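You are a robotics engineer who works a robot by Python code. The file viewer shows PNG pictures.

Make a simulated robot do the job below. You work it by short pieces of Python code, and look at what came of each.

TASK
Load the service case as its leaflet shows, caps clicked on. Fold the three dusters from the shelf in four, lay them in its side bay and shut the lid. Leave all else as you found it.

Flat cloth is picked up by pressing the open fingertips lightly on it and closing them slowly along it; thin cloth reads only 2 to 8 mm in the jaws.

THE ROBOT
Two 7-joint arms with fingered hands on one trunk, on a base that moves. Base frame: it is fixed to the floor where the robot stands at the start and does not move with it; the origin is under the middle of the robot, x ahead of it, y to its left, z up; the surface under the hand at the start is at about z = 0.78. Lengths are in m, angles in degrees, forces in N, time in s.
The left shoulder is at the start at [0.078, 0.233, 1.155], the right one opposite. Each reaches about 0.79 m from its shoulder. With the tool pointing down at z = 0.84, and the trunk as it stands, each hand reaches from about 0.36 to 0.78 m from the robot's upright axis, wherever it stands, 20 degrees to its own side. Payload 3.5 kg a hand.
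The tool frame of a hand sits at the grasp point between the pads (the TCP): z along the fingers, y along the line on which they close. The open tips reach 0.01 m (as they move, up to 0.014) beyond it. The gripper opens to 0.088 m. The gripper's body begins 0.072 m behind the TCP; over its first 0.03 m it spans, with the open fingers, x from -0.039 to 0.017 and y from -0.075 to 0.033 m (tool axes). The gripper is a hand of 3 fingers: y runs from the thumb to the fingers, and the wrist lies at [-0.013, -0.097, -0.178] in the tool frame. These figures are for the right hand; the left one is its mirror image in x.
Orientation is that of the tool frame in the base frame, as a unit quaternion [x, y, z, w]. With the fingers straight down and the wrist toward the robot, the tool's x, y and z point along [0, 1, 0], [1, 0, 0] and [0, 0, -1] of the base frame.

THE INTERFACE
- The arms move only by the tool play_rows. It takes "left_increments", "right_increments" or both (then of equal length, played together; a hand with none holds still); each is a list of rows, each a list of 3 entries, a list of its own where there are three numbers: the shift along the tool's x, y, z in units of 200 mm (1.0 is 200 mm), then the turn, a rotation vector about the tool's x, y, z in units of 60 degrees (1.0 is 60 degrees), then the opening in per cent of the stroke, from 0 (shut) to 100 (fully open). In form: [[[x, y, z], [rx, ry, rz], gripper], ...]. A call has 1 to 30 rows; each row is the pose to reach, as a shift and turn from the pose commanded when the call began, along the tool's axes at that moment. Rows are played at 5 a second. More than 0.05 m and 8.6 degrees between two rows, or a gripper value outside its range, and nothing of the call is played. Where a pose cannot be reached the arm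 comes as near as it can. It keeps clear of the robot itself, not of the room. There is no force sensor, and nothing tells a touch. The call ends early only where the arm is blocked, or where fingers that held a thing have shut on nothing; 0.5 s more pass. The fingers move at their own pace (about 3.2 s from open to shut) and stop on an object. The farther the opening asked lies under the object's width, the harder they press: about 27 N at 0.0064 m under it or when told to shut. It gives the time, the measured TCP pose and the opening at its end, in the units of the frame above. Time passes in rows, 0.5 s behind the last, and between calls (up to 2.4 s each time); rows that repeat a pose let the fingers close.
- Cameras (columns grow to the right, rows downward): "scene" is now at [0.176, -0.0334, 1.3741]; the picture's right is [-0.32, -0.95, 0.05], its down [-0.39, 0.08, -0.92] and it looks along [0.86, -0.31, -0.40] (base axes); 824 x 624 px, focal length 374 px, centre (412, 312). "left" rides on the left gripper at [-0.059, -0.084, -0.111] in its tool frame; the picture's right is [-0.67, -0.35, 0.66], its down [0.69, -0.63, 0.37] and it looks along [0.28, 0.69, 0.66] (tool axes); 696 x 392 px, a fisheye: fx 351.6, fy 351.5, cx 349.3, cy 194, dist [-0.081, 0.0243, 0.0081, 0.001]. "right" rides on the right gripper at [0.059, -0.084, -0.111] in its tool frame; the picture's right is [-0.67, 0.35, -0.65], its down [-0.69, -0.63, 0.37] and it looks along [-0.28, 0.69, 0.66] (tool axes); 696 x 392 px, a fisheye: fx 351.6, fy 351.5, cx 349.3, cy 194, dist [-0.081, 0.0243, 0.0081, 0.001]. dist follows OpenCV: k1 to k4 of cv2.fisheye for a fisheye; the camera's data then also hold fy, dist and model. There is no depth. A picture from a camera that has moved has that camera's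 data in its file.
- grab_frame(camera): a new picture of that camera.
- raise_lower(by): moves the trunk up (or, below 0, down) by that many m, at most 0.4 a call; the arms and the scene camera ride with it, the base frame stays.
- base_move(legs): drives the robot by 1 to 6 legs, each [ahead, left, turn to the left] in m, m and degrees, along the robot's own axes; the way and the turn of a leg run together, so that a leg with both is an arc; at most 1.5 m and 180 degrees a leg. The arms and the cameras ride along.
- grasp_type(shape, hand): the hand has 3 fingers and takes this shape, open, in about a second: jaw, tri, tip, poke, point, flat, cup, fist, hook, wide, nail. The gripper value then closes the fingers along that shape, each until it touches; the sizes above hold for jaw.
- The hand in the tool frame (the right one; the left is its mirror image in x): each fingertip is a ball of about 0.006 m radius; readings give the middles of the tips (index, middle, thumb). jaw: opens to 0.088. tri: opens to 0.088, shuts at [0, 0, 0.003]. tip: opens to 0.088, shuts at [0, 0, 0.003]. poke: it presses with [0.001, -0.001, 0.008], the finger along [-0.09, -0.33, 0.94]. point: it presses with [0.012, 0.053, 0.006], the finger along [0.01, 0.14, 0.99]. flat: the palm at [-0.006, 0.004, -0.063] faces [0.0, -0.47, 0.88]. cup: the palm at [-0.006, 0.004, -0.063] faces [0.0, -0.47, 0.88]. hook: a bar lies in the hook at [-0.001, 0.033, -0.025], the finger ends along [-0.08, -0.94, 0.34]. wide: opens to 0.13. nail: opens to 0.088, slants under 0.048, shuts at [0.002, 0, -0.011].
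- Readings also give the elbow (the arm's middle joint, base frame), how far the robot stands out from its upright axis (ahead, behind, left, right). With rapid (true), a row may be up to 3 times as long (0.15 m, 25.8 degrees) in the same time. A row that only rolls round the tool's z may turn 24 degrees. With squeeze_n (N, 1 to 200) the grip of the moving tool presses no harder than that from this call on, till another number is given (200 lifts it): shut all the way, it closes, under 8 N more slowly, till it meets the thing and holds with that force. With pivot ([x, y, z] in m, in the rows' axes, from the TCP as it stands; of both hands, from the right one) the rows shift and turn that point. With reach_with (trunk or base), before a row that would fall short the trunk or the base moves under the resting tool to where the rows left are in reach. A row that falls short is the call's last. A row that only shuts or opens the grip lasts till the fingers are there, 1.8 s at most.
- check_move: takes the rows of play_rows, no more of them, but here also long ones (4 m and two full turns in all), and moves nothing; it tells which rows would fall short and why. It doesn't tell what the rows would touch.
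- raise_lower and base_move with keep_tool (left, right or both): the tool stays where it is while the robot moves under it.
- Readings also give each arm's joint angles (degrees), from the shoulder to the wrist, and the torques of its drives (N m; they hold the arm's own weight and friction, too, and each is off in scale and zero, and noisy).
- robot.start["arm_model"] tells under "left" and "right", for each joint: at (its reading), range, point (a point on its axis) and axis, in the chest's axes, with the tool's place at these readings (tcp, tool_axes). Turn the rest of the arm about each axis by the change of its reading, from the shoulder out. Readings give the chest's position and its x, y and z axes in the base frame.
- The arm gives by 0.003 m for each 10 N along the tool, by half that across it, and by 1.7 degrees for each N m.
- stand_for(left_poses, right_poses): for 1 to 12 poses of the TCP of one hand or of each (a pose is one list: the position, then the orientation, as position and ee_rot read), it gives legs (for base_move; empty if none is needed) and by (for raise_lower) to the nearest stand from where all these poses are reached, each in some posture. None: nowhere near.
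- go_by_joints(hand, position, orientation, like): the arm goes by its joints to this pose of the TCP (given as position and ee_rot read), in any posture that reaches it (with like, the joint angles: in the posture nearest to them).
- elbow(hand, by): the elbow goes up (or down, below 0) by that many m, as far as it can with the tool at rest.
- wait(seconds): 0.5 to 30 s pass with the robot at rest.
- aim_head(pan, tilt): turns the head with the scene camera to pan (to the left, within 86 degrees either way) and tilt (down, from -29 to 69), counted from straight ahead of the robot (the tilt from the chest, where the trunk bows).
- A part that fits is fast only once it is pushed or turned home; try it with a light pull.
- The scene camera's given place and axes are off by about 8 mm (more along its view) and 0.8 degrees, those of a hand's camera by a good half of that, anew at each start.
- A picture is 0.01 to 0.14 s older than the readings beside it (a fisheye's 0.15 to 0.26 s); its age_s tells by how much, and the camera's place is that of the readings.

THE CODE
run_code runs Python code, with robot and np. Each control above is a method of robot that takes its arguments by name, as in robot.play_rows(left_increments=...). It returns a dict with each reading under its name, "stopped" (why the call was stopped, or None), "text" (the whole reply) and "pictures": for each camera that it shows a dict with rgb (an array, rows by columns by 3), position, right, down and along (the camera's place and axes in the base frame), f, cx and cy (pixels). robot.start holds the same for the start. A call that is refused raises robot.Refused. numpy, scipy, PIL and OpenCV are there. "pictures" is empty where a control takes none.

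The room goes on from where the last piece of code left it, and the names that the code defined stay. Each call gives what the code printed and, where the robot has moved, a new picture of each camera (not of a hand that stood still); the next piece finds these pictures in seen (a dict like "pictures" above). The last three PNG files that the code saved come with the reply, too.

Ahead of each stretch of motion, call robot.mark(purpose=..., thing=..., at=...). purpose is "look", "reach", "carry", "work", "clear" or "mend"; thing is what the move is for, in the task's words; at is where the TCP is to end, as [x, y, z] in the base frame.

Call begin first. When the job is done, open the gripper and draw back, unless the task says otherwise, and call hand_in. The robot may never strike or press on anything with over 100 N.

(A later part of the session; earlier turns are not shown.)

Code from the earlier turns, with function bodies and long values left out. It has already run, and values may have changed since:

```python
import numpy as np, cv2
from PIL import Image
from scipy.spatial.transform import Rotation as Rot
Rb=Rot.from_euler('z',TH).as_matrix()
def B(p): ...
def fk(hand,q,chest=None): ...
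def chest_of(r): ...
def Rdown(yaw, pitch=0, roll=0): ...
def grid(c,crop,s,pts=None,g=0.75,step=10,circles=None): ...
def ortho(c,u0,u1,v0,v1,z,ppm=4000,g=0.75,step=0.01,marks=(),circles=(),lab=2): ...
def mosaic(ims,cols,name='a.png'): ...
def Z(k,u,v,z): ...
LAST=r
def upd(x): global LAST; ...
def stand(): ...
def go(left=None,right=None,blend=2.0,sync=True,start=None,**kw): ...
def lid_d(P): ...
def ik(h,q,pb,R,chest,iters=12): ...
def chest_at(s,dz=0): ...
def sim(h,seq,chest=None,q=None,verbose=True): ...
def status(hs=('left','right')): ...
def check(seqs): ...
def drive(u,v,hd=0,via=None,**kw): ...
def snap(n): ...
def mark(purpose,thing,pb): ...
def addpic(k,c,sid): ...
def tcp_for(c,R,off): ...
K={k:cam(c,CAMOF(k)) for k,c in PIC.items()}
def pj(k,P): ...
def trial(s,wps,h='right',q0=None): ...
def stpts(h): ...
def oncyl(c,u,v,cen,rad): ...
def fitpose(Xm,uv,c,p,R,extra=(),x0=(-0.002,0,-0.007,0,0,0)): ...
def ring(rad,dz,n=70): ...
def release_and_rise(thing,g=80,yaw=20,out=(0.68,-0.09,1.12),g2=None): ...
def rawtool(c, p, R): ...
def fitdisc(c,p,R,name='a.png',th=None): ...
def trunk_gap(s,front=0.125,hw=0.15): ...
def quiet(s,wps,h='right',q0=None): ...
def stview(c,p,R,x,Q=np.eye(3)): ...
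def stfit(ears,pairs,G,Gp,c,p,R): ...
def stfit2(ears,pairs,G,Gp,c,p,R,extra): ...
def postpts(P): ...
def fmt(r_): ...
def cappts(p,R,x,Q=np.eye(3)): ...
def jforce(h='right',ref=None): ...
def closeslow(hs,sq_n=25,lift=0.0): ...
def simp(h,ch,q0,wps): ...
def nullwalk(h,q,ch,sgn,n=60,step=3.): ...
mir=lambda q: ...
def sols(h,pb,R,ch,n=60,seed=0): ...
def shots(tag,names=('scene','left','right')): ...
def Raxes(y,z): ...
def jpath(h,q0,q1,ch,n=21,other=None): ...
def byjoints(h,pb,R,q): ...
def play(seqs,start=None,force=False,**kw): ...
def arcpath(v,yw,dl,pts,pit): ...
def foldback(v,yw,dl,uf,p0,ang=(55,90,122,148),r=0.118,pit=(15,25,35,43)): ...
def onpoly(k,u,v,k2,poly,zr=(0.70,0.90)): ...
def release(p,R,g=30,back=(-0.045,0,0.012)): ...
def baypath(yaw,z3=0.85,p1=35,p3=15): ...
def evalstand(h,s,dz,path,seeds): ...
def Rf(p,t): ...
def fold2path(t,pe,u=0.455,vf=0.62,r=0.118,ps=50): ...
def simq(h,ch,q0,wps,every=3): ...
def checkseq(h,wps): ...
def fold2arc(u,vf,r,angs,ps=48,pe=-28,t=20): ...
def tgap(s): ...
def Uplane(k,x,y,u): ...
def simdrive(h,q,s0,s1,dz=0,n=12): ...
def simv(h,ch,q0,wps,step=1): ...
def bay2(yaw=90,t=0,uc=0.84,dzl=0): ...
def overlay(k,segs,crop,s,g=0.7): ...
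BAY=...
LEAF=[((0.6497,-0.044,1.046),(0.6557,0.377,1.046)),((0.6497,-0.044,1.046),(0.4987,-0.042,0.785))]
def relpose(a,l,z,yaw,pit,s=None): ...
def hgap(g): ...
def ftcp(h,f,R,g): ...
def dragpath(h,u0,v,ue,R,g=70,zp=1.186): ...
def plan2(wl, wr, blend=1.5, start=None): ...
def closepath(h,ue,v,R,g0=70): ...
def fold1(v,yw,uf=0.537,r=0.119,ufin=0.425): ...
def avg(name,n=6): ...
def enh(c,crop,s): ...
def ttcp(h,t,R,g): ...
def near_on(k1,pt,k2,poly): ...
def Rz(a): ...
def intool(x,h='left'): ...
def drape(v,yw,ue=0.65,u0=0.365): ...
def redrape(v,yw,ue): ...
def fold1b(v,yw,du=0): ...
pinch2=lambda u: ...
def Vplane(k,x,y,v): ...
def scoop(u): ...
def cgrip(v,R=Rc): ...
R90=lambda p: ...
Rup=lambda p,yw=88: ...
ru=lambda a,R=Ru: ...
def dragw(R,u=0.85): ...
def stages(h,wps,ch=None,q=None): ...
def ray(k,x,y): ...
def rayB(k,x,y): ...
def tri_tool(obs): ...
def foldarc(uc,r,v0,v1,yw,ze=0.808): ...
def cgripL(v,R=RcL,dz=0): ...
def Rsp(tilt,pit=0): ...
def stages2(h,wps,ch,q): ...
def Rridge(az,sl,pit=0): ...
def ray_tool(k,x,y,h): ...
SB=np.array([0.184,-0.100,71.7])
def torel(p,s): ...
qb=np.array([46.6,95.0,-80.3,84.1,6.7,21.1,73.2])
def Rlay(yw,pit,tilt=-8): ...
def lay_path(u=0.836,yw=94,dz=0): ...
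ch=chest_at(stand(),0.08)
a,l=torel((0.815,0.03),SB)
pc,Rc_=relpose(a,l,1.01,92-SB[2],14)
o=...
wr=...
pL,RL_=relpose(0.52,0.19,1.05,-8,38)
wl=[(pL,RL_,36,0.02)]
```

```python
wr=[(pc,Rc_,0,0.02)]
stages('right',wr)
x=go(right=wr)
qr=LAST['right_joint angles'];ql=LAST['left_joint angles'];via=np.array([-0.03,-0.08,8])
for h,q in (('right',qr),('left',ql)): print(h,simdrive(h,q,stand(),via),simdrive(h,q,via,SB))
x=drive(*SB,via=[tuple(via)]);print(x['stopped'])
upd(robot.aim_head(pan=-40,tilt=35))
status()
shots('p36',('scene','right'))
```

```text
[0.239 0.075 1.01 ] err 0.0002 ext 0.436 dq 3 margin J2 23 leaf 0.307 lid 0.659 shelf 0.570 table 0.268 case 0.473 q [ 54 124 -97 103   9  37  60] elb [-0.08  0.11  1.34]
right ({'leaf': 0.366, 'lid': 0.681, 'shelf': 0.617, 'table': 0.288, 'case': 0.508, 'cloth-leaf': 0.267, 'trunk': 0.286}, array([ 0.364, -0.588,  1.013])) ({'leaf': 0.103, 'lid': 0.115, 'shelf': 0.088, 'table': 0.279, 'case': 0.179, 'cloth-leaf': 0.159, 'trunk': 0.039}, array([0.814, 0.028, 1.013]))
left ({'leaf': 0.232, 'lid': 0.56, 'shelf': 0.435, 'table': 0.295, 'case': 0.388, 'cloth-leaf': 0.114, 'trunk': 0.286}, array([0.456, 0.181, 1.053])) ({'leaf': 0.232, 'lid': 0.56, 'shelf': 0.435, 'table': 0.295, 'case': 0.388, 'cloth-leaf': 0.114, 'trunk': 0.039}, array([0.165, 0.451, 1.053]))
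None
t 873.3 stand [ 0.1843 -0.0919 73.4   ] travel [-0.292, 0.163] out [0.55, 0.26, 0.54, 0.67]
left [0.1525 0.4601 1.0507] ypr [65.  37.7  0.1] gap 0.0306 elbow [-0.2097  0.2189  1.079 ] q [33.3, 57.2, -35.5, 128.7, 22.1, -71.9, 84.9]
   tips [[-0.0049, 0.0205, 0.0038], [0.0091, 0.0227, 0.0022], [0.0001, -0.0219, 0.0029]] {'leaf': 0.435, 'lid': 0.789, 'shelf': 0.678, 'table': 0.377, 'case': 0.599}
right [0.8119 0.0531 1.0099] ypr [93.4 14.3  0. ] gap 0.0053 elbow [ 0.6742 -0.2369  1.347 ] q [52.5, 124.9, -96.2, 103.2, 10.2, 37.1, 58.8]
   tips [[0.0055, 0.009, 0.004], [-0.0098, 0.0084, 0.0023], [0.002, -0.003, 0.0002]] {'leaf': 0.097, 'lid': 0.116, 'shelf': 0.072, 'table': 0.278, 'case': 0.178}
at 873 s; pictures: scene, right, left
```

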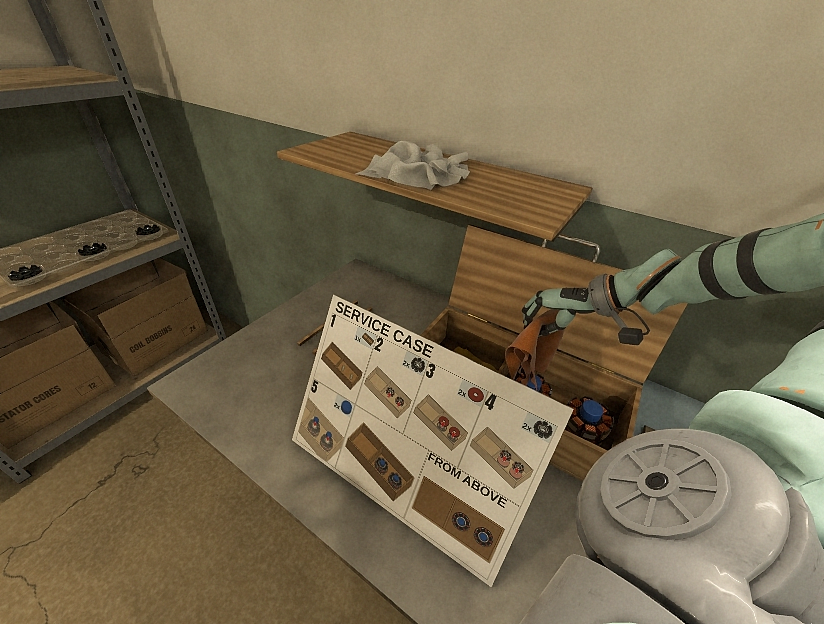

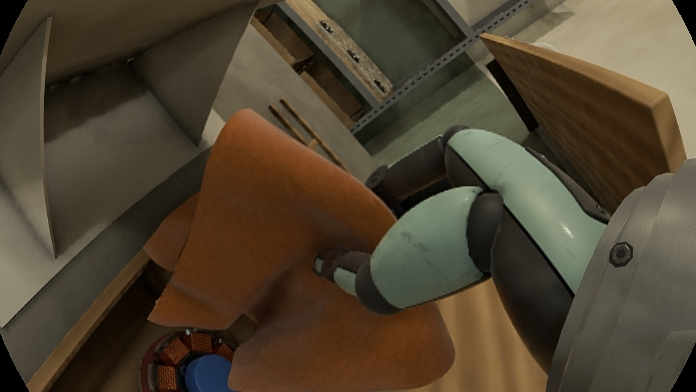

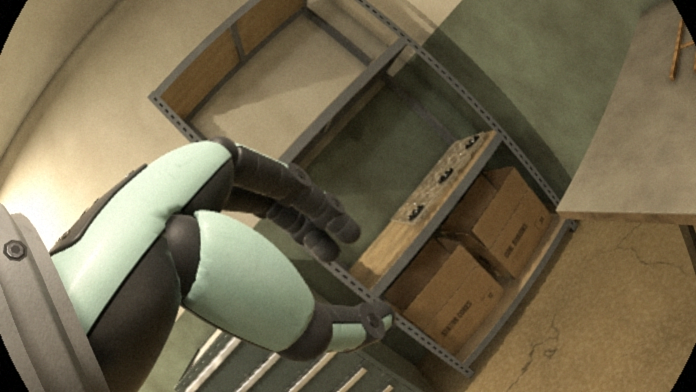

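```python
shots('p37',('scene','right'))
Image.fromarray(overlay('Cp37',BAY+LEAF,(400,210,680,480),4)).save('a.png')
Image.fromarray(overlay('Rp37',BAY+LEAF,(0,0,500,392),2)).save('b.png')
q,o=stages2('right',lay_path(),chest_of(LAST),np.array(LAST['right_joint angles']));print('\n'.join(o))
```

```text
err 0.0001 ext 0.428 dq 3 margin J2 22 leaf 0.093 lid 0.096 shelf 0.073 table 0.226 case 0.126 q [  57  116 -104   98   23   29   43] elb [ 0.7  -0.21  1.32]
err 0.0001 ext 0.440 dq 1 margin J2 31 leaf 0.098 lid 0.093 shelf 0.054 table 0.214 case 0.114 q [  59  109 -102   95   22   23   49] elb [ 0.71 -0.18  1.3 ]
err 0.0001 ext 0.455 dq 3 margin J2 39 leaf 0.099 lid 0.091 shelf 0.035 table 0.194 case 0.094 q [  63  102 -104   90   13   18   62] elb [ 0.72 -0.15  1.28]
err 0.0002 ext 0.473 dq 5 margin J3 31 leaf 0.101 lid 0.089 shelf 0.031 table 0.170 case 0.070 q [  74   93 -116   85    2   15   78] elb [ 0.73 -0.11  1.27]
err 0.0002 ext 0.489 dq 4 margin J3 19 leaf 0.105 lid 0.084 shelf 0.023 table 0.151 case 0.051 q [  82   85 -128   79   -2   14   88] elb [ 0.72 -0.07  1.26]
err 0.0001 ext 0.511 dq 3 margin J3 8 leaf 0.102 lid 0.081 shelf 0.020 table 0.136 case 0.036 q [  87   74 -139   71   -2   17   97] elb [ 0.71 -0.01  1.26]
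err 0.0036 ext 0.532 dq 3 margin J3 0 leaf 0.085 lid 0.076 shelf 0.024 table 0.113 case 0.013 q [  87   64 -147   63   -5   23  106] elb [0.69 0.03 1.24]
at 873 s; pictures: a.png, b.png
```

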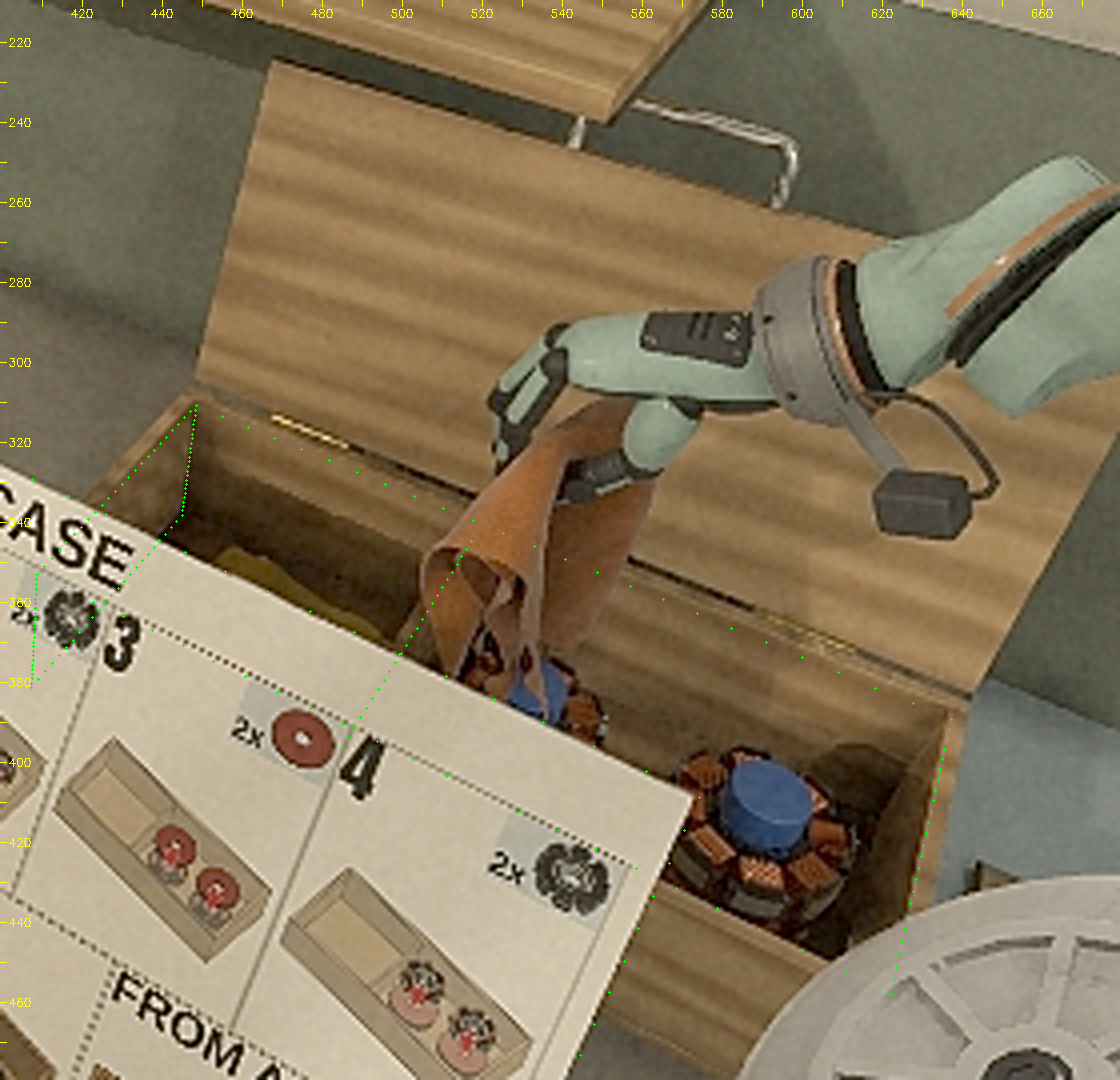

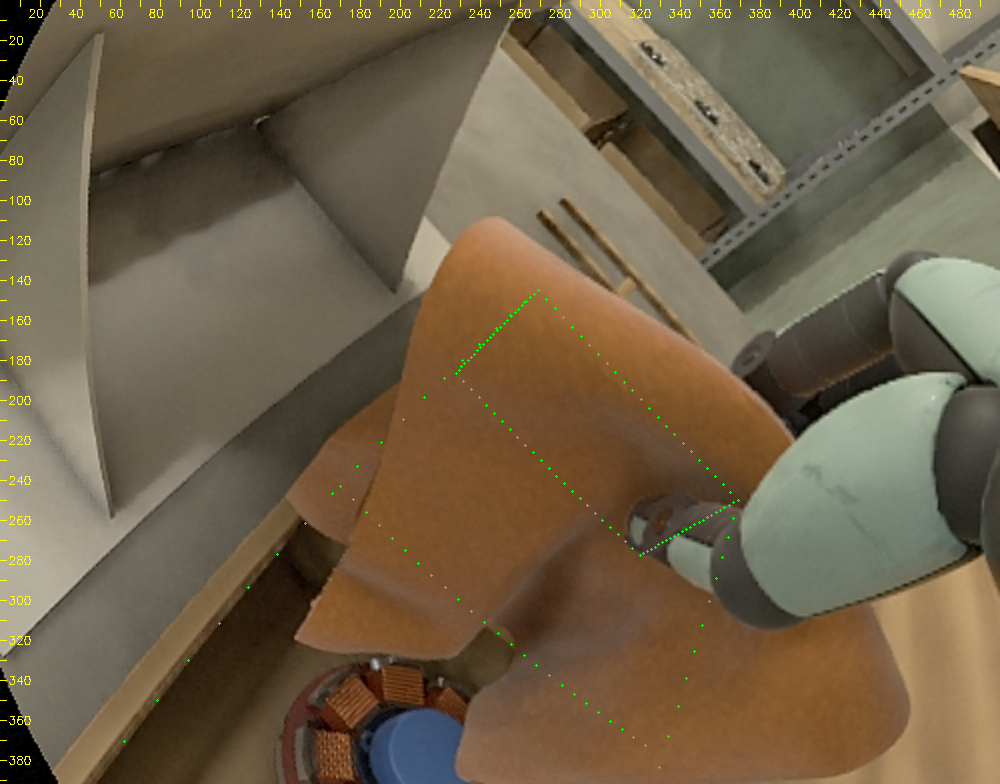

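```python
def swivel(h,q,ch,dz):
    q=np.array(q,float);p0,R0_,pts,ax=fk(h,q,ch);z0=pts[3][2]
    for i in range(200):
        p,R,pts,ax=fk(h,q,ch)
        if abs(pts[3][2]-(z0+dz))<0.002: break
        J=np.array([np.r_[np.cross(ax[j],p-pts[j]),ax[j]] for j in range(7)]).T
        n=np.linalg.svd(J)[2][-1]
        g=(fk(h,q+n,ch)[2][3][2]-pts[3][2])
        q=q+n*np.sign(g)*np.sign(z0+dz-pts[3][2])*min(3,0.002/abs(g));q,e=ik(h,q,B(p0),R0_,ch,4)
    return q
ch=chest_of(LAST)
for dz in (-0.03,-0.05,-0.08):
    q1=swivel('right',LAST['right_joint angles'],ch,dz);print(dz,np.round(q1))
    q,s=simp('right',ch,q1,lay_path());print(s)
```

```text
-0.03 [  83.  127. -118.  103.  -12.   36.   76.]
err 0.0238 ext 0.532 dq 8 margin J3 0 leaf 0.085 lid 0.078 shelf 0.018 table 0.114 case 0.014 q [  87   64 -147   63   -4   23  105] elb [0.69 0.04 1.24]
-0.05 [  97.  130. -127.  102.  -26.   37.   86.]
err 0.0289 ext 0.532 dq 12 margin J3 0 leaf 0.085 lid 0.078 shelf 0.018 table 0.114 case 0.014 q [  87   64 -147   63   -4   23  105] elb [0.69 0.04 1.24]
-0.08 [ 112.  135. -135.  101.  -44.   41.   97.]
err 0.0725 ext 0.532 dq 19 margin J3 0 leaf 0.085 lid 0.078 shelf 0.018 table 0.114 case 0.014 q [  87   64 -147   63   -4   23  105] elb [0.69 0.04 1.24]
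at 873 s; pictures: none, as the robot has not moved
```

```python
def swivel3(h,q,ch,q3):
    q=np.array(q,float);p0,R0_,pts,ax=fk(h,q,ch)
    for i in range(300):
        if abs(q[2]-q3)<0.7: break
        p,R,pts,ax=fk(h,q,ch)
        J=np.array([np.r_[np.cross(ax[j],p-pts[j]),ax[j]] for j in range(7)]).T
        n=np.linalg.svd(J)[2][-1];n=n*np.sign(n[2])*np.sign(q3-q[2])
        q=q+n*min(2,abs(q3-q[2])/abs(n[2]));q,e=ik(h,q,B(p0),R0_,ch,4)
    return q
for q3 in (-96,-80,-60,-40,-20,0):
    q1=swivel3('right',LAST['right_joint angles'],ch,q3);print(q3,np.round(q1),np.round(B(fk('right',q1,ch)[2][3]),3))
    q,s=simp('right',ch,q1,lay_path());print('   ',s)
```

```text
-96 [ 52. 125. -96. 103.  10.  37.  59.] [ 0.674 -0.239  1.346]
    err 0.0033 ext 0.532 dq 5 margin J3 0 leaf 0.085 lid 0.076 shelf 0.020 table 0.113 case 0.013 q [  87   64 -147   63   -5   23  106] elb [0.69 0.03 1.24]
-80 [ 32. 125. -81. 103.  22.  40.  49.] [ 0.675 -0.22   1.36 ]
    err 0.0002 ext 0.531 dq 7 margin J3 14 leaf 0.087 lid 0.075 shelf 0.022 table 0.113 case 0.013 q [  81   69 -133   63  -32   24  123] elb [0.7  0.01 1.23]
-60 [  4. 128. -60. 102.  36.  46.  37.] [ 0.673 -0.187  1.378]
    err 0.0002 ext 0.530 dq 10 margin J2 20 leaf 0.087 lid 0.075 shelf 0.027 table 0.113 case 0.013 q [  69   73 -109   63  -65   31  139] elb [ 0.71 -0.02  1.21]
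-40 [-44. 145. -41. 100.  60.  76.  14.] [ 0.657 -0.066  1.388]
    err 0.2459 ext 0.531 dq 6 margin J1 0 leaf 0.092 lid 0.093 shelf -0.060 table 0.210 case 0.110 q [-66 147  14  63  33  29  79] elb [ 0.67 -0.02  1.33]
-20 [-45. 146. -41. 100.  60.  77.  13.] [ 0.657 -0.062  1.387]
    err 0.2459 ext 0.531 dq 6 margin J1 0 leaf 0.092 lid 0.093 shelf -0.060 table 0.211 case 0.111 q [-66 147  14  63  33  29  79] elb [ 0.67 -0.02  1.33]
0 [-45. 146. -41. 100.  60.  77.  13.] [ 0.657 -0.062  1.387]
    err 0.2459 ext 0.531 dq 6 margin J1 0 leaf 0.092 lid 0.093 shelf -0.060 table 0.211 case 0.111 q [-66 147  14  63  33  29  79] elb [ 0.67 -0.02  1.33]
at 873 s; pictures: none, as the robot has not moved
```

```python
print(Uplane('Cp37',513,378,0.75),Uplane('Cp37',536,391,0.77),Uplane('Cp37',544,369,0.86))
u=0.832;yw=94
w=[((u,0.05,0.968),Rlay(yw,11),0,0.012),((u,0.085,0.948),Rlay(yw,12),0,0.010),((u,0.12,0.939),Rlay(yw,12),0,0.010),((u,0.152,0.921),Rlay(yw,10),0,0.010)]
print(simp('right',chest_of(LAST),LAST['right_joint angles'],w)[1])
mark('carry','orange duster',(u,0.22,0.834))
x=go(right=w,blend=1.5)
shots('p38',('scene','right'))
status(('right',))
Image.fromarray(overlay('Cp38',BAY,(400,210,640,440),4)).save('a.png')
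```

```text
[0.75   0.057  0.9458] [0.77   0.0154 0.9195] [0.86   0.022  0.8927]
err 0.0002 ext 0.452 dq 3 margin J2 22 leaf 0.093 lid 0.094 shelf 0.039 table 0.191 case 0.091 q [  62  102 -103   91   16   17   60] elb [ 0.72 -0.15  1.28]
t 877.1 stand [ 0.1843 -0.0919 73.4   ] travel [-0.292, 0.163] out [0.55, 0.26, 0.54, 0.63]
right [0.8325 0.1516 0.9209] ypr [95.6  9.4 -8.2] gap 0.0053 elbow [ 0.721  -0.1553  1.278 ] q [59.9, 102.7, -100.8, 92.0, 15.4, 17.1, 59.4]
   tips [[0.0055, 0.009, 0.004], [-0.0098, 0.0084, 0.0023], [0.002, -0.003, 0.0002]] {'leaf': 0.097, 'lid': 0.095, 'shelf': 0.04, 'table': 0.193, 'case': 0.093}
at 877 s; pictures: scene, right, a.png
```

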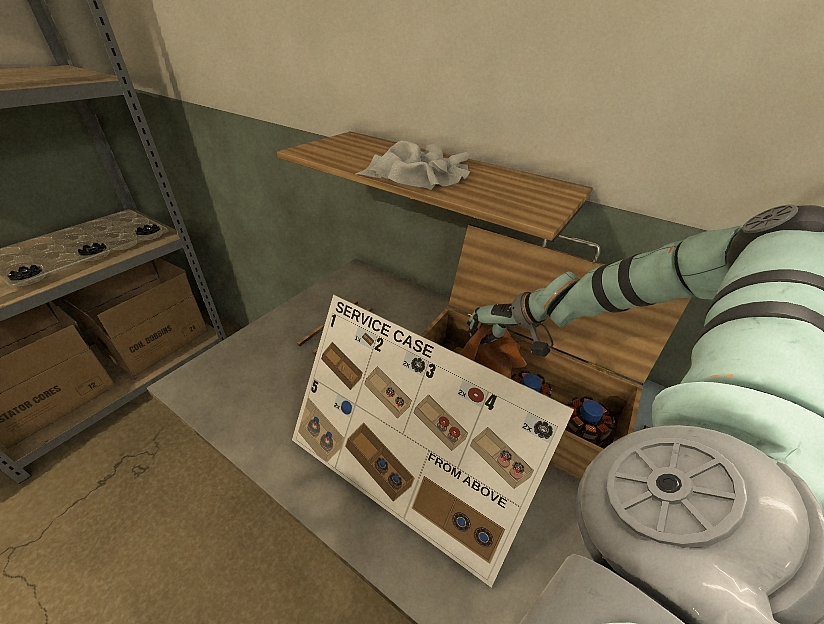

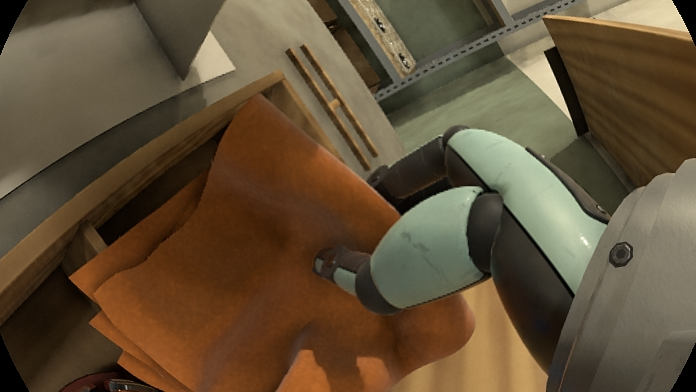

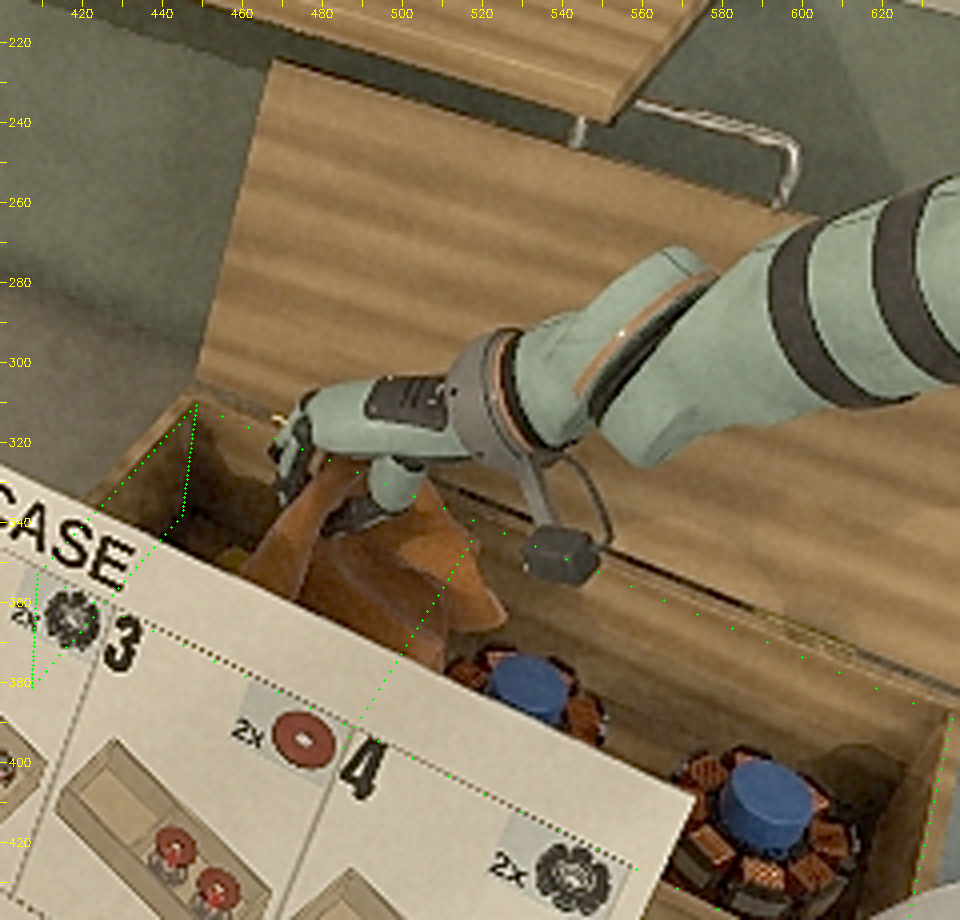

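```python
for q in [(69,277),(89,322),(118,362)]: print(Z('Rp38',*q,0.868))
print([Vplane('Rp38',258,95,v) for v in (0.15,0.165,0.18)],[Vplane('Rp38',474,325,v) for v in (0.12,0.135,0.15)], Z('Cp38',526,365,0.87))
u=0.837
w=[((u,0.177,0.896),Rlay(yw,4),0,0.010),((u,0.192,0.874),Rlay(yw,-2),0,0.009),((u,0.214,0.858),Rlay(yw,-8),0,0.008),((u,0.22,0.834),Rlay(yw,-16),0,0.008)]
stages('right',w)
checkseq('right',w)
```

```text
[0.7623 0.0755 0.868 ]
[0.78   0.0693 0.868 ]
[0.7988 0.0659 0.868 ]
[array([0.7577, 0.15  , 0.9388]), array([0.7564, 0.165 , 0.9286]), array([0.755 , 0.18  , 0.9185])] [array([0.8581, 0.12  , 0.9751]), array([0.876 , 0.135 , 0.9682]), array([0.8939, 0.15  , 0.9613])] [0.8733 0.0591 0.87  ]
[0.837 0.177 0.896] err 0.0001 ext 0.474 dq 5 margin J3 32 leaf 0.097 lid 0.088 shelf 0.031 table 0.170 case 0.070 q [  73   94 -115   84    1   15   79] elb [ 0.73 -0.11  1.27]
[0.837 0.192 0.874] err 0.0002 ext 0.490 dq 4 margin J3 19 leaf 0.106 lid 0.083 shelf 0.022 table 0.151 case 0.051 q [  81   85 -128   79   -3   14   89] elb [ 0.72 -0.06  1.26]
[0.837 0.214 0.858] err 0.0001 ext 0.511 dq 3 margin J3 9 leaf 0.103 lid 0.080 shelf 0.019 table 0.136 case 0.036 q [  86   75 -138   71   -4   17   98] elb [ 0.71 -0.01  1.26]
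[0.837 0.22  0.834] err 0.0023 ext 0.532 dq 3 margin J3 0 leaf 0.086 lid 0.075 shelf 0.024 table 0.113 case 0.013 q [  87   64 -147   62   -5   23  106] elb [0.69 0.03 1.24]
every row is in reach
at 877 s; pictures: scene
```

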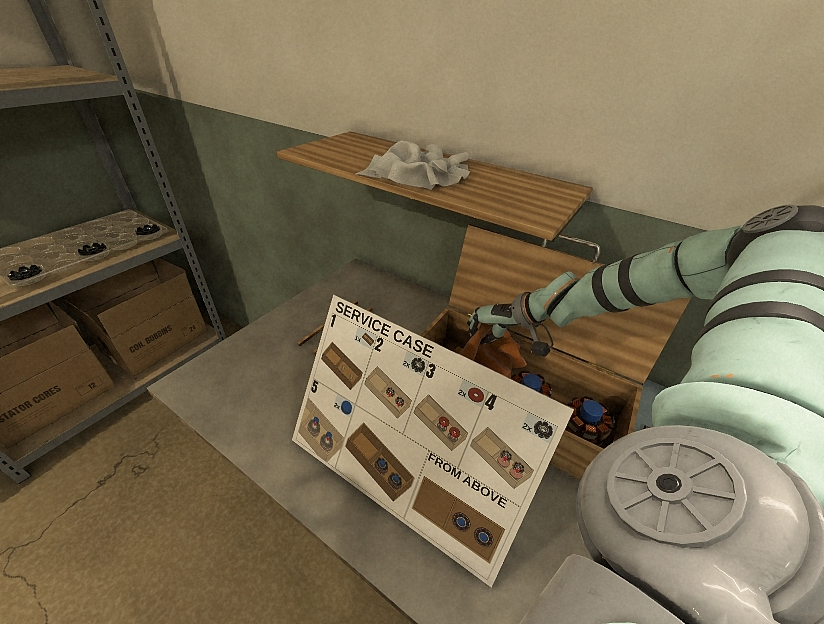

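```python
u=0.842
w=[((u,0.177,0.896),Rlay(yw,5,-10),0,0.010),((u,0.193,0.874),Rlay(yw,-1,-10),0,0.009),((u,0.216,0.860),Rlay(yw,-7,-10),0,0.007)]
stages('right',w)
x=go(right=w,blend=1.2)
shots('p39',('scene','right'))
status(('right',))
Image.fromarray(overlay('Cp39',BAY,(400,210,640,440),4)).save('a.png')
Image.fromarray(grid(K['Rp39'],(0,0,520,392),2,g=0.55)).save('b.png')
```

```text
[0.842 0.177 0.896] err 0.0001 ext 0.472 dq 3 margin J3 35 leaf 0.097 lid 0.085 shelf 0.035 table 0.169 case 0.069 q [  70   94 -112   85    5   13   74] elb [ 0.73 -0.11  1.26]
[0.842 0.193 0.874] err 0.0001 ext 0.489 dq 4 margin J3 20 leaf 0.109 lid 0.081 shelf 0.025 table 0.150 case 0.050 q [  80   86 -127   79    1   12   85] elb [ 0.72 -0.07  1.26]
[0.842 0.216 0.86 ] err 0.0001 ext 0.509 dq 3 margin J3 8 leaf 0.103 lid 0.079 shelf 0.020 table 0.138 case 0.038 q [  87   75 -139   72    0   15   94] elb [ 0.71 -0.01  1.26]
t 879.7 stand [ 0.1843 -0.0919 73.4   ] travel [-0.292, 0.163] out [0.55, 0.26, 0.54, 0.6]
right [0.8418 0.2164 0.8598] ypr [ 92.6  -7.6 -10.1] gap 0.0053 elbow [ 0.7092 -0.0138  1.264 ] q [87.6, 75.7, -139.5, 73.1, 0.0, 13.9, 94.5]
   tips [[0.0055, 0.009, 0.004], [-0.0098, 0.0084, 0.0023], [0.002, -0.003, 0.0002]] {'leaf': 0.104, 'lid': 0.08, 'shelf': 0.022, 'table': 0.14, 'case': 0.04}
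at 880 s; pictures: scene, right, a.png, b.png
```

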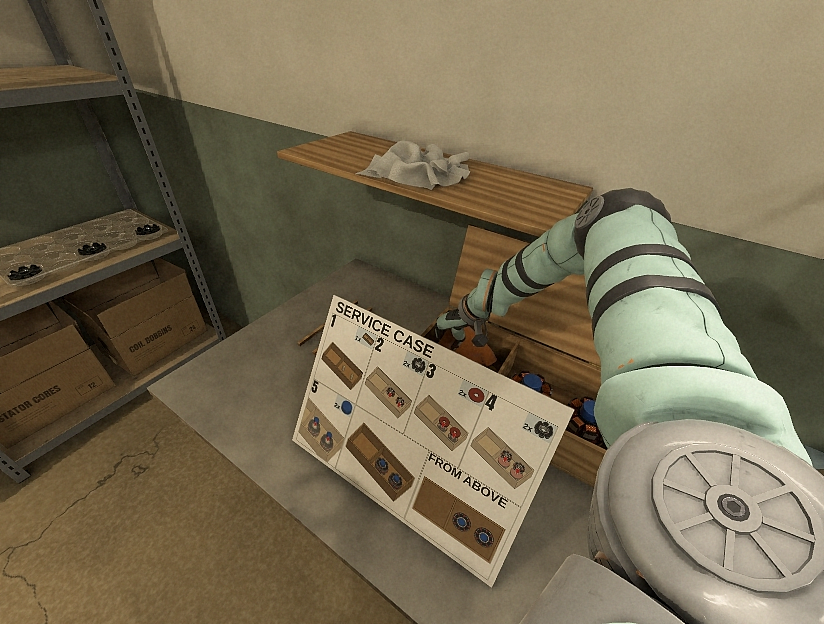

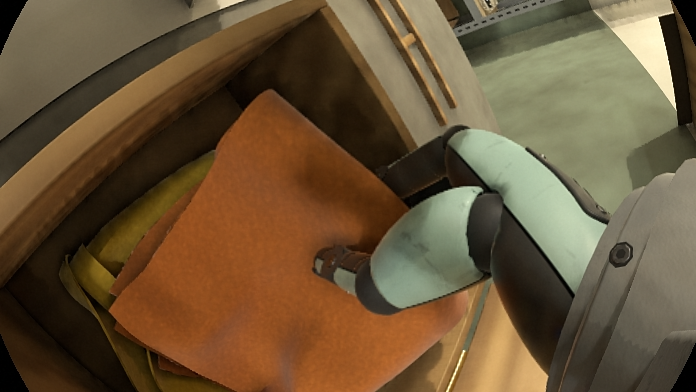

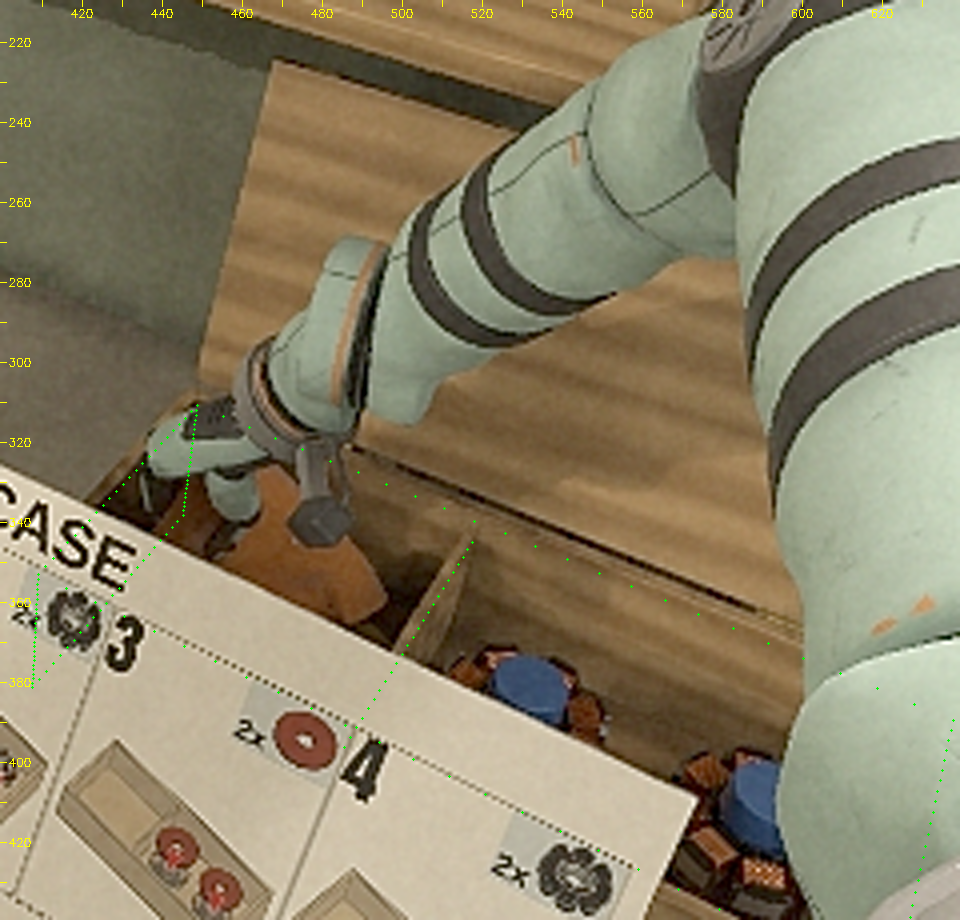

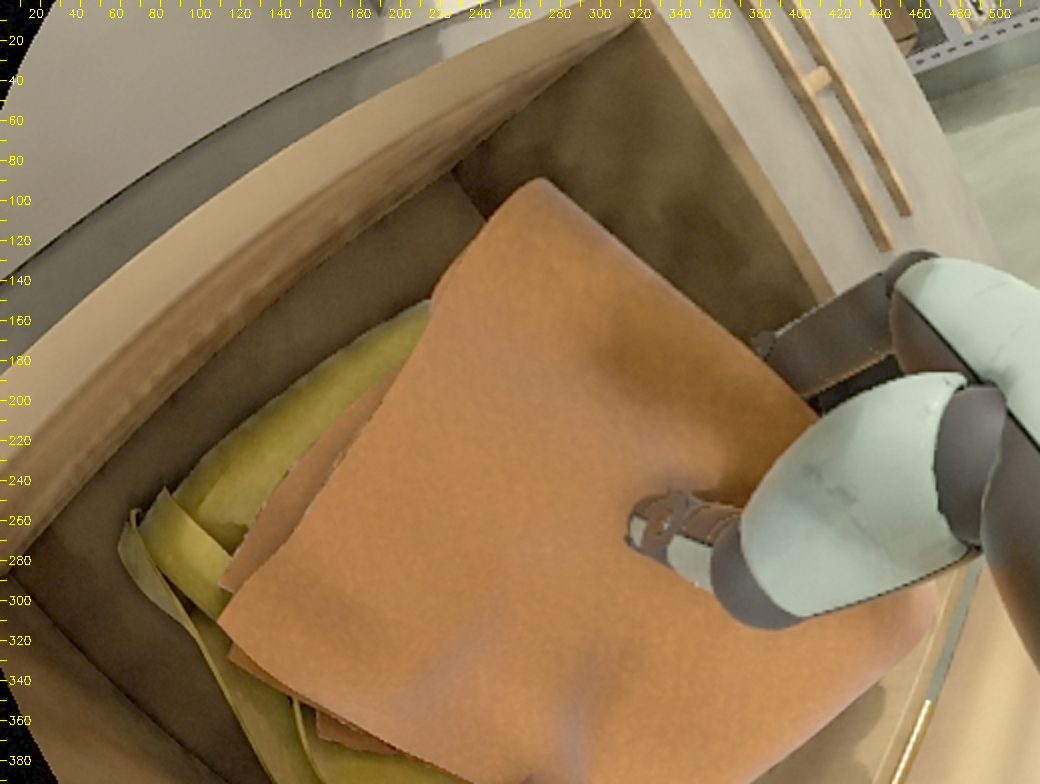

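```python
for q in [(108,310),(115,330),(110,293),(158,368),(237,391)]: print(q,Z('Rp39',*q,0.808),Z('Rp39',*q,0.818))
print('closed corner',Z('Cp39',496,359,0.83),Z('Cp39',488,365,0.815))
print('yellow',[Z('Rp39',*q,0.80) for q in [(66,255),(82,244),(135,391),(214,150)]])
print('spine open',[Vplane('Rp39',270,89,v) for v in (0.22,0.235,0.25)])
R=Rlay(yw,-7,-10)
for g in (0,25,40):
    print(g,'fingertip',np.round(np.array([0.842,0.216,0.86])+(Rb.T@R)@[0,hgap(g),0.003],3))
```

```text
(108, 310) [0.7933 0.1332 0.808 ] [0.7916 0.1338 0.818 ]
(115, 330) [0.8017 0.1284 0.808 ] [0.7995 0.1293 0.818 ]
(110, 293) [0.7889 0.1399 0.808 ] [0.7876 0.1401 0.818 ]
(158, 368) [0.8294 0.1283 0.808 ] [0.8255 0.1291 0.818 ]
(237, 391) [0.8727 0.1448 0.808 ] [0.8662 0.1447 0.818 ]
closed corner [0.8934 0.1284 0.83  ] [0.88   0.1396 0.815 ]
yellow [array([0.7623, 0.1354, 0.8   ]), array([0.7644, 0.1454, 0.8   ]), array([0.8302, 0.1088, 0.8   ]), array([0.7761, 0.2347, 0.8   ])]
spine open [array([0.7669, 0.22  , 0.8838]), array([0.7671, 0.235 , 0.8667]), array([0.7672, 0.25  , 0.8496])]
0 fingertip [0.842 0.222 0.856]
25 fingertip [0.842 0.232 0.855]
40 fingertip [0.841 0.239 0.854]
at 880 s; pictures: none, as the robot has not moved
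```

```python
Ra=Rlay(yw,-11,-10)
w=[((u,0.221,0.842),Ra,0,0.007),(ftcp('right',(u,0.230,0.838),Ra,14),Ra,14,0.01,2.5),(ftcp('right',(u,0.235,0.838),Ra,30),Ra,30,0.01,3)]
Rb2=Rlay(yw,-2,-10);Rb3=Rlay(yw,8,-10)
w2=[(ftcp('right',(u,0.245,0.862),Rb2,34),Rb2,34,0.008),(ftcp('right',(u,0.252,0.895),Rb3,36),Rb3,36,0.010)]
stages('right',w+w2)
mark('clear','orange duster',w2[-1][0])
x=go(right=w+w2,blend=0.8)
shots('p40',('scene','right'))
status(('right',))
Image.fromarray(overlay('Cp40',BAY,(400,210,640,440),4)).save('a.png')
Image.fromarray(grid(K['Rp40'],(0,0,520,392),2,g=0.55)).save('b.png')
```

```text
[0.842 0.221 0.842] err 0.0001 ext 0.522 dq 2 margin J3 4 leaf 0.092 lid 0.074 shelf 0.023 table 0.121 case 0.021 q [  86   69 -143   67    0   17   98] elb [0.7  0.02 1.25]
[0.84  0.219 0.843] err 0.0000 ext 0.521 dq 0 margin J3 3 leaf 0.092 lid 0.074 shelf 0.034 table 0.121 case 0.021 q [  87   69 -144   68    0   16   98] elb [0.7  0.01 1.25]
[0.84  0.217 0.844] err 0.0000 ext 0.518 dq 0 margin J3 3 leaf 0.092 lid 0.076 shelf 0.033 table 0.122 case 0.022 q [  87   70 -144   69    0   16   98] elb [0.7  0.01 1.25]
[0.841 0.224 0.866] err 0.0002 ext 0.516 dq 5 margin J3 4 leaf 0.094 lid 0.077 shelf 0.022 table 0.125 case 0.025 q [  81   79 -129   73    1   13   89] elb [ 0.72 -0.03  1.25]
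[0.842 0.23  0.895] err 0.0001 ext 0.504 dq 7 margin J3 20 leaf 0.105 lid 0.081 shelf 0.021 table 0.144 case 0.044 q [  69   87 -108   78    5   14   76] elb [ 0.73 -0.08  1.24]
t 884.0 stand [ 0.1843 -0.0919 73.4   ] travel [-0.292, 0.163] out [0.55, 0.26, 0.54, 0.61]
right [0.8423 0.2298 0.8951] ypr [95.4  7.1 -9.9] gap 0.0299 elbow [ 0.7266 -0.0845  1.245 ] q [66.8, 87.8, -104.8, 78.0, -0.7, 13.9, 80.5]
   tips [[0.0043, 0.0205, 0.0031], [-0.0093, 0.0216, 0.0042], [0.0005, -0.0217, 0.0034]] {'leaf': 0.11, 'lid': 0.086, 'shelf': 0.022, 'table': 0.169, 'case': 0.069}
at 884 s; pictures: scene, right, a.png, b.png
```

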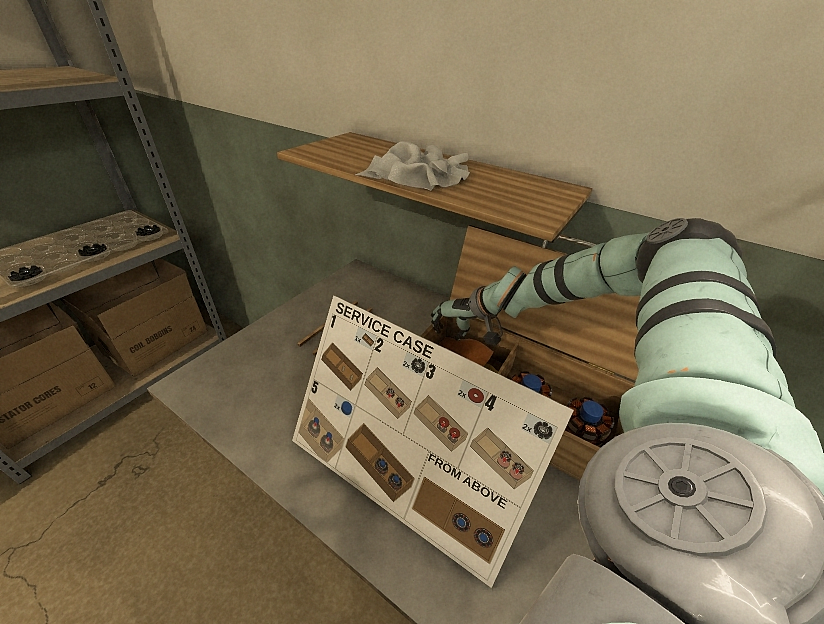

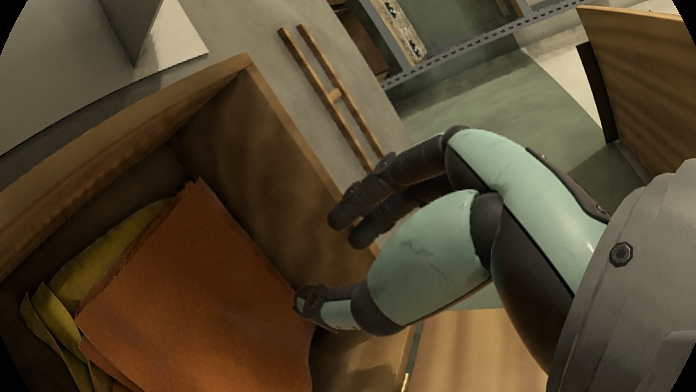

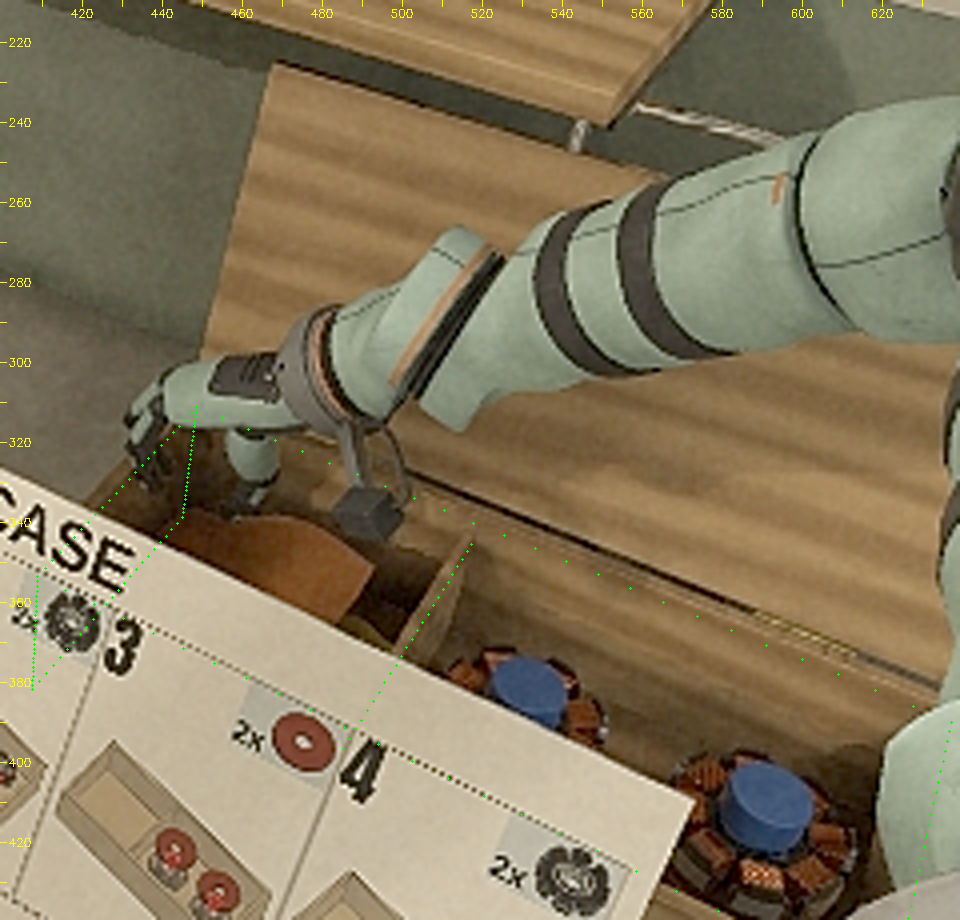

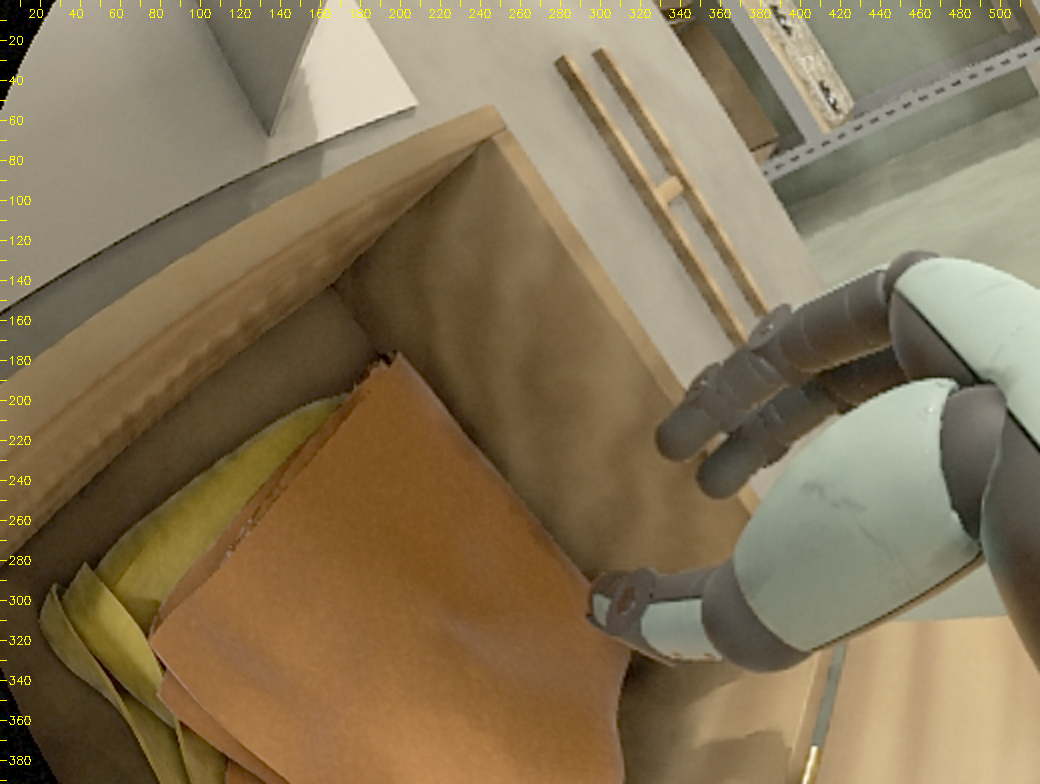

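```python
w=[((0.835,0.185,0.925),Rdown(92,17),36,0.014),((0.825,0.15,0.955),Rdown(89,26),36,0.016)]
w2=[((0.805,0.15,0.99),Rdown(84,38),36,0.018),((0.785,0.17,1.06),Rdown(79,48),40,0.022),((0.74,0.20,1.13),Rdown(72,50),50,0.024)]
stages('right',w+w2)
mark('clear','orange duster',w2[-1][0])
x=go(right=w)
shots('p41',('scene','right'))
mosaic([ortho(K['Rp40'],0.74,0.94,0.08,0.29,0.815,ppm=2500,g=0.55),ortho(K['Rp41'],0.74,0.94,0.08,0.29,0.815,ppm=2500,g=0.55)],2,'a.png')
Image.fromarray(grid(K['Rp41'],(60,160,400,392),3,g=0.55)).save('b.png')
```

```text
[0.835 0.185 0.925] err 0.0000 ext 0.491 dq 6 margin J3 44 leaf 0.109 lid 0.069 shelf 0.023 table 0.170 case 0.070 q [ 46  97 -84  82  16  27  61] elb [ 0.73 -0.14  1.25]
[0.825 0.15  0.955] err 0.0001 ext 0.477 dq 11 margin J2 42 leaf 0.092 lid 0.071 shelf 0.046 table 0.191 case 0.091 q [ 29 105 -73  93  46  34  30] elb [ 0.72 -0.18  1.28]
[0.805 0.15  0.99 ] err 0.0000 ext 0.443 dq 10 margin J2 37 leaf 0.059 lid 0.090 shelf 0.073 table 0.212 case 0.112 q [ 25 110 -73 103  71  47   1] elb [ 0.71 -0.19  1.3 ]
[0.785 0.17  1.06 ] err 0.0001 ext 0.406 dq 4 margin J4 29 leaf 0.031 lid 0.123 shelf 0.059 table 0.224 case 0.124 q [ 27 116 -72 115  86  54 -15] elb [ 0.7  -0.2   1.33]
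[0.74 0.2  1.13] err 0.0000 ext 0.360 dq 8 margin J4 13 leaf 0.029 lid 0.174 shelf 0.058 table 0.269 case 0.169 q [ 33 123 -63 131 118  51 -38] elb [ 0.68 -0.21  1.36]
at 886 s; pictures: scene, right, a.png, b.png
```

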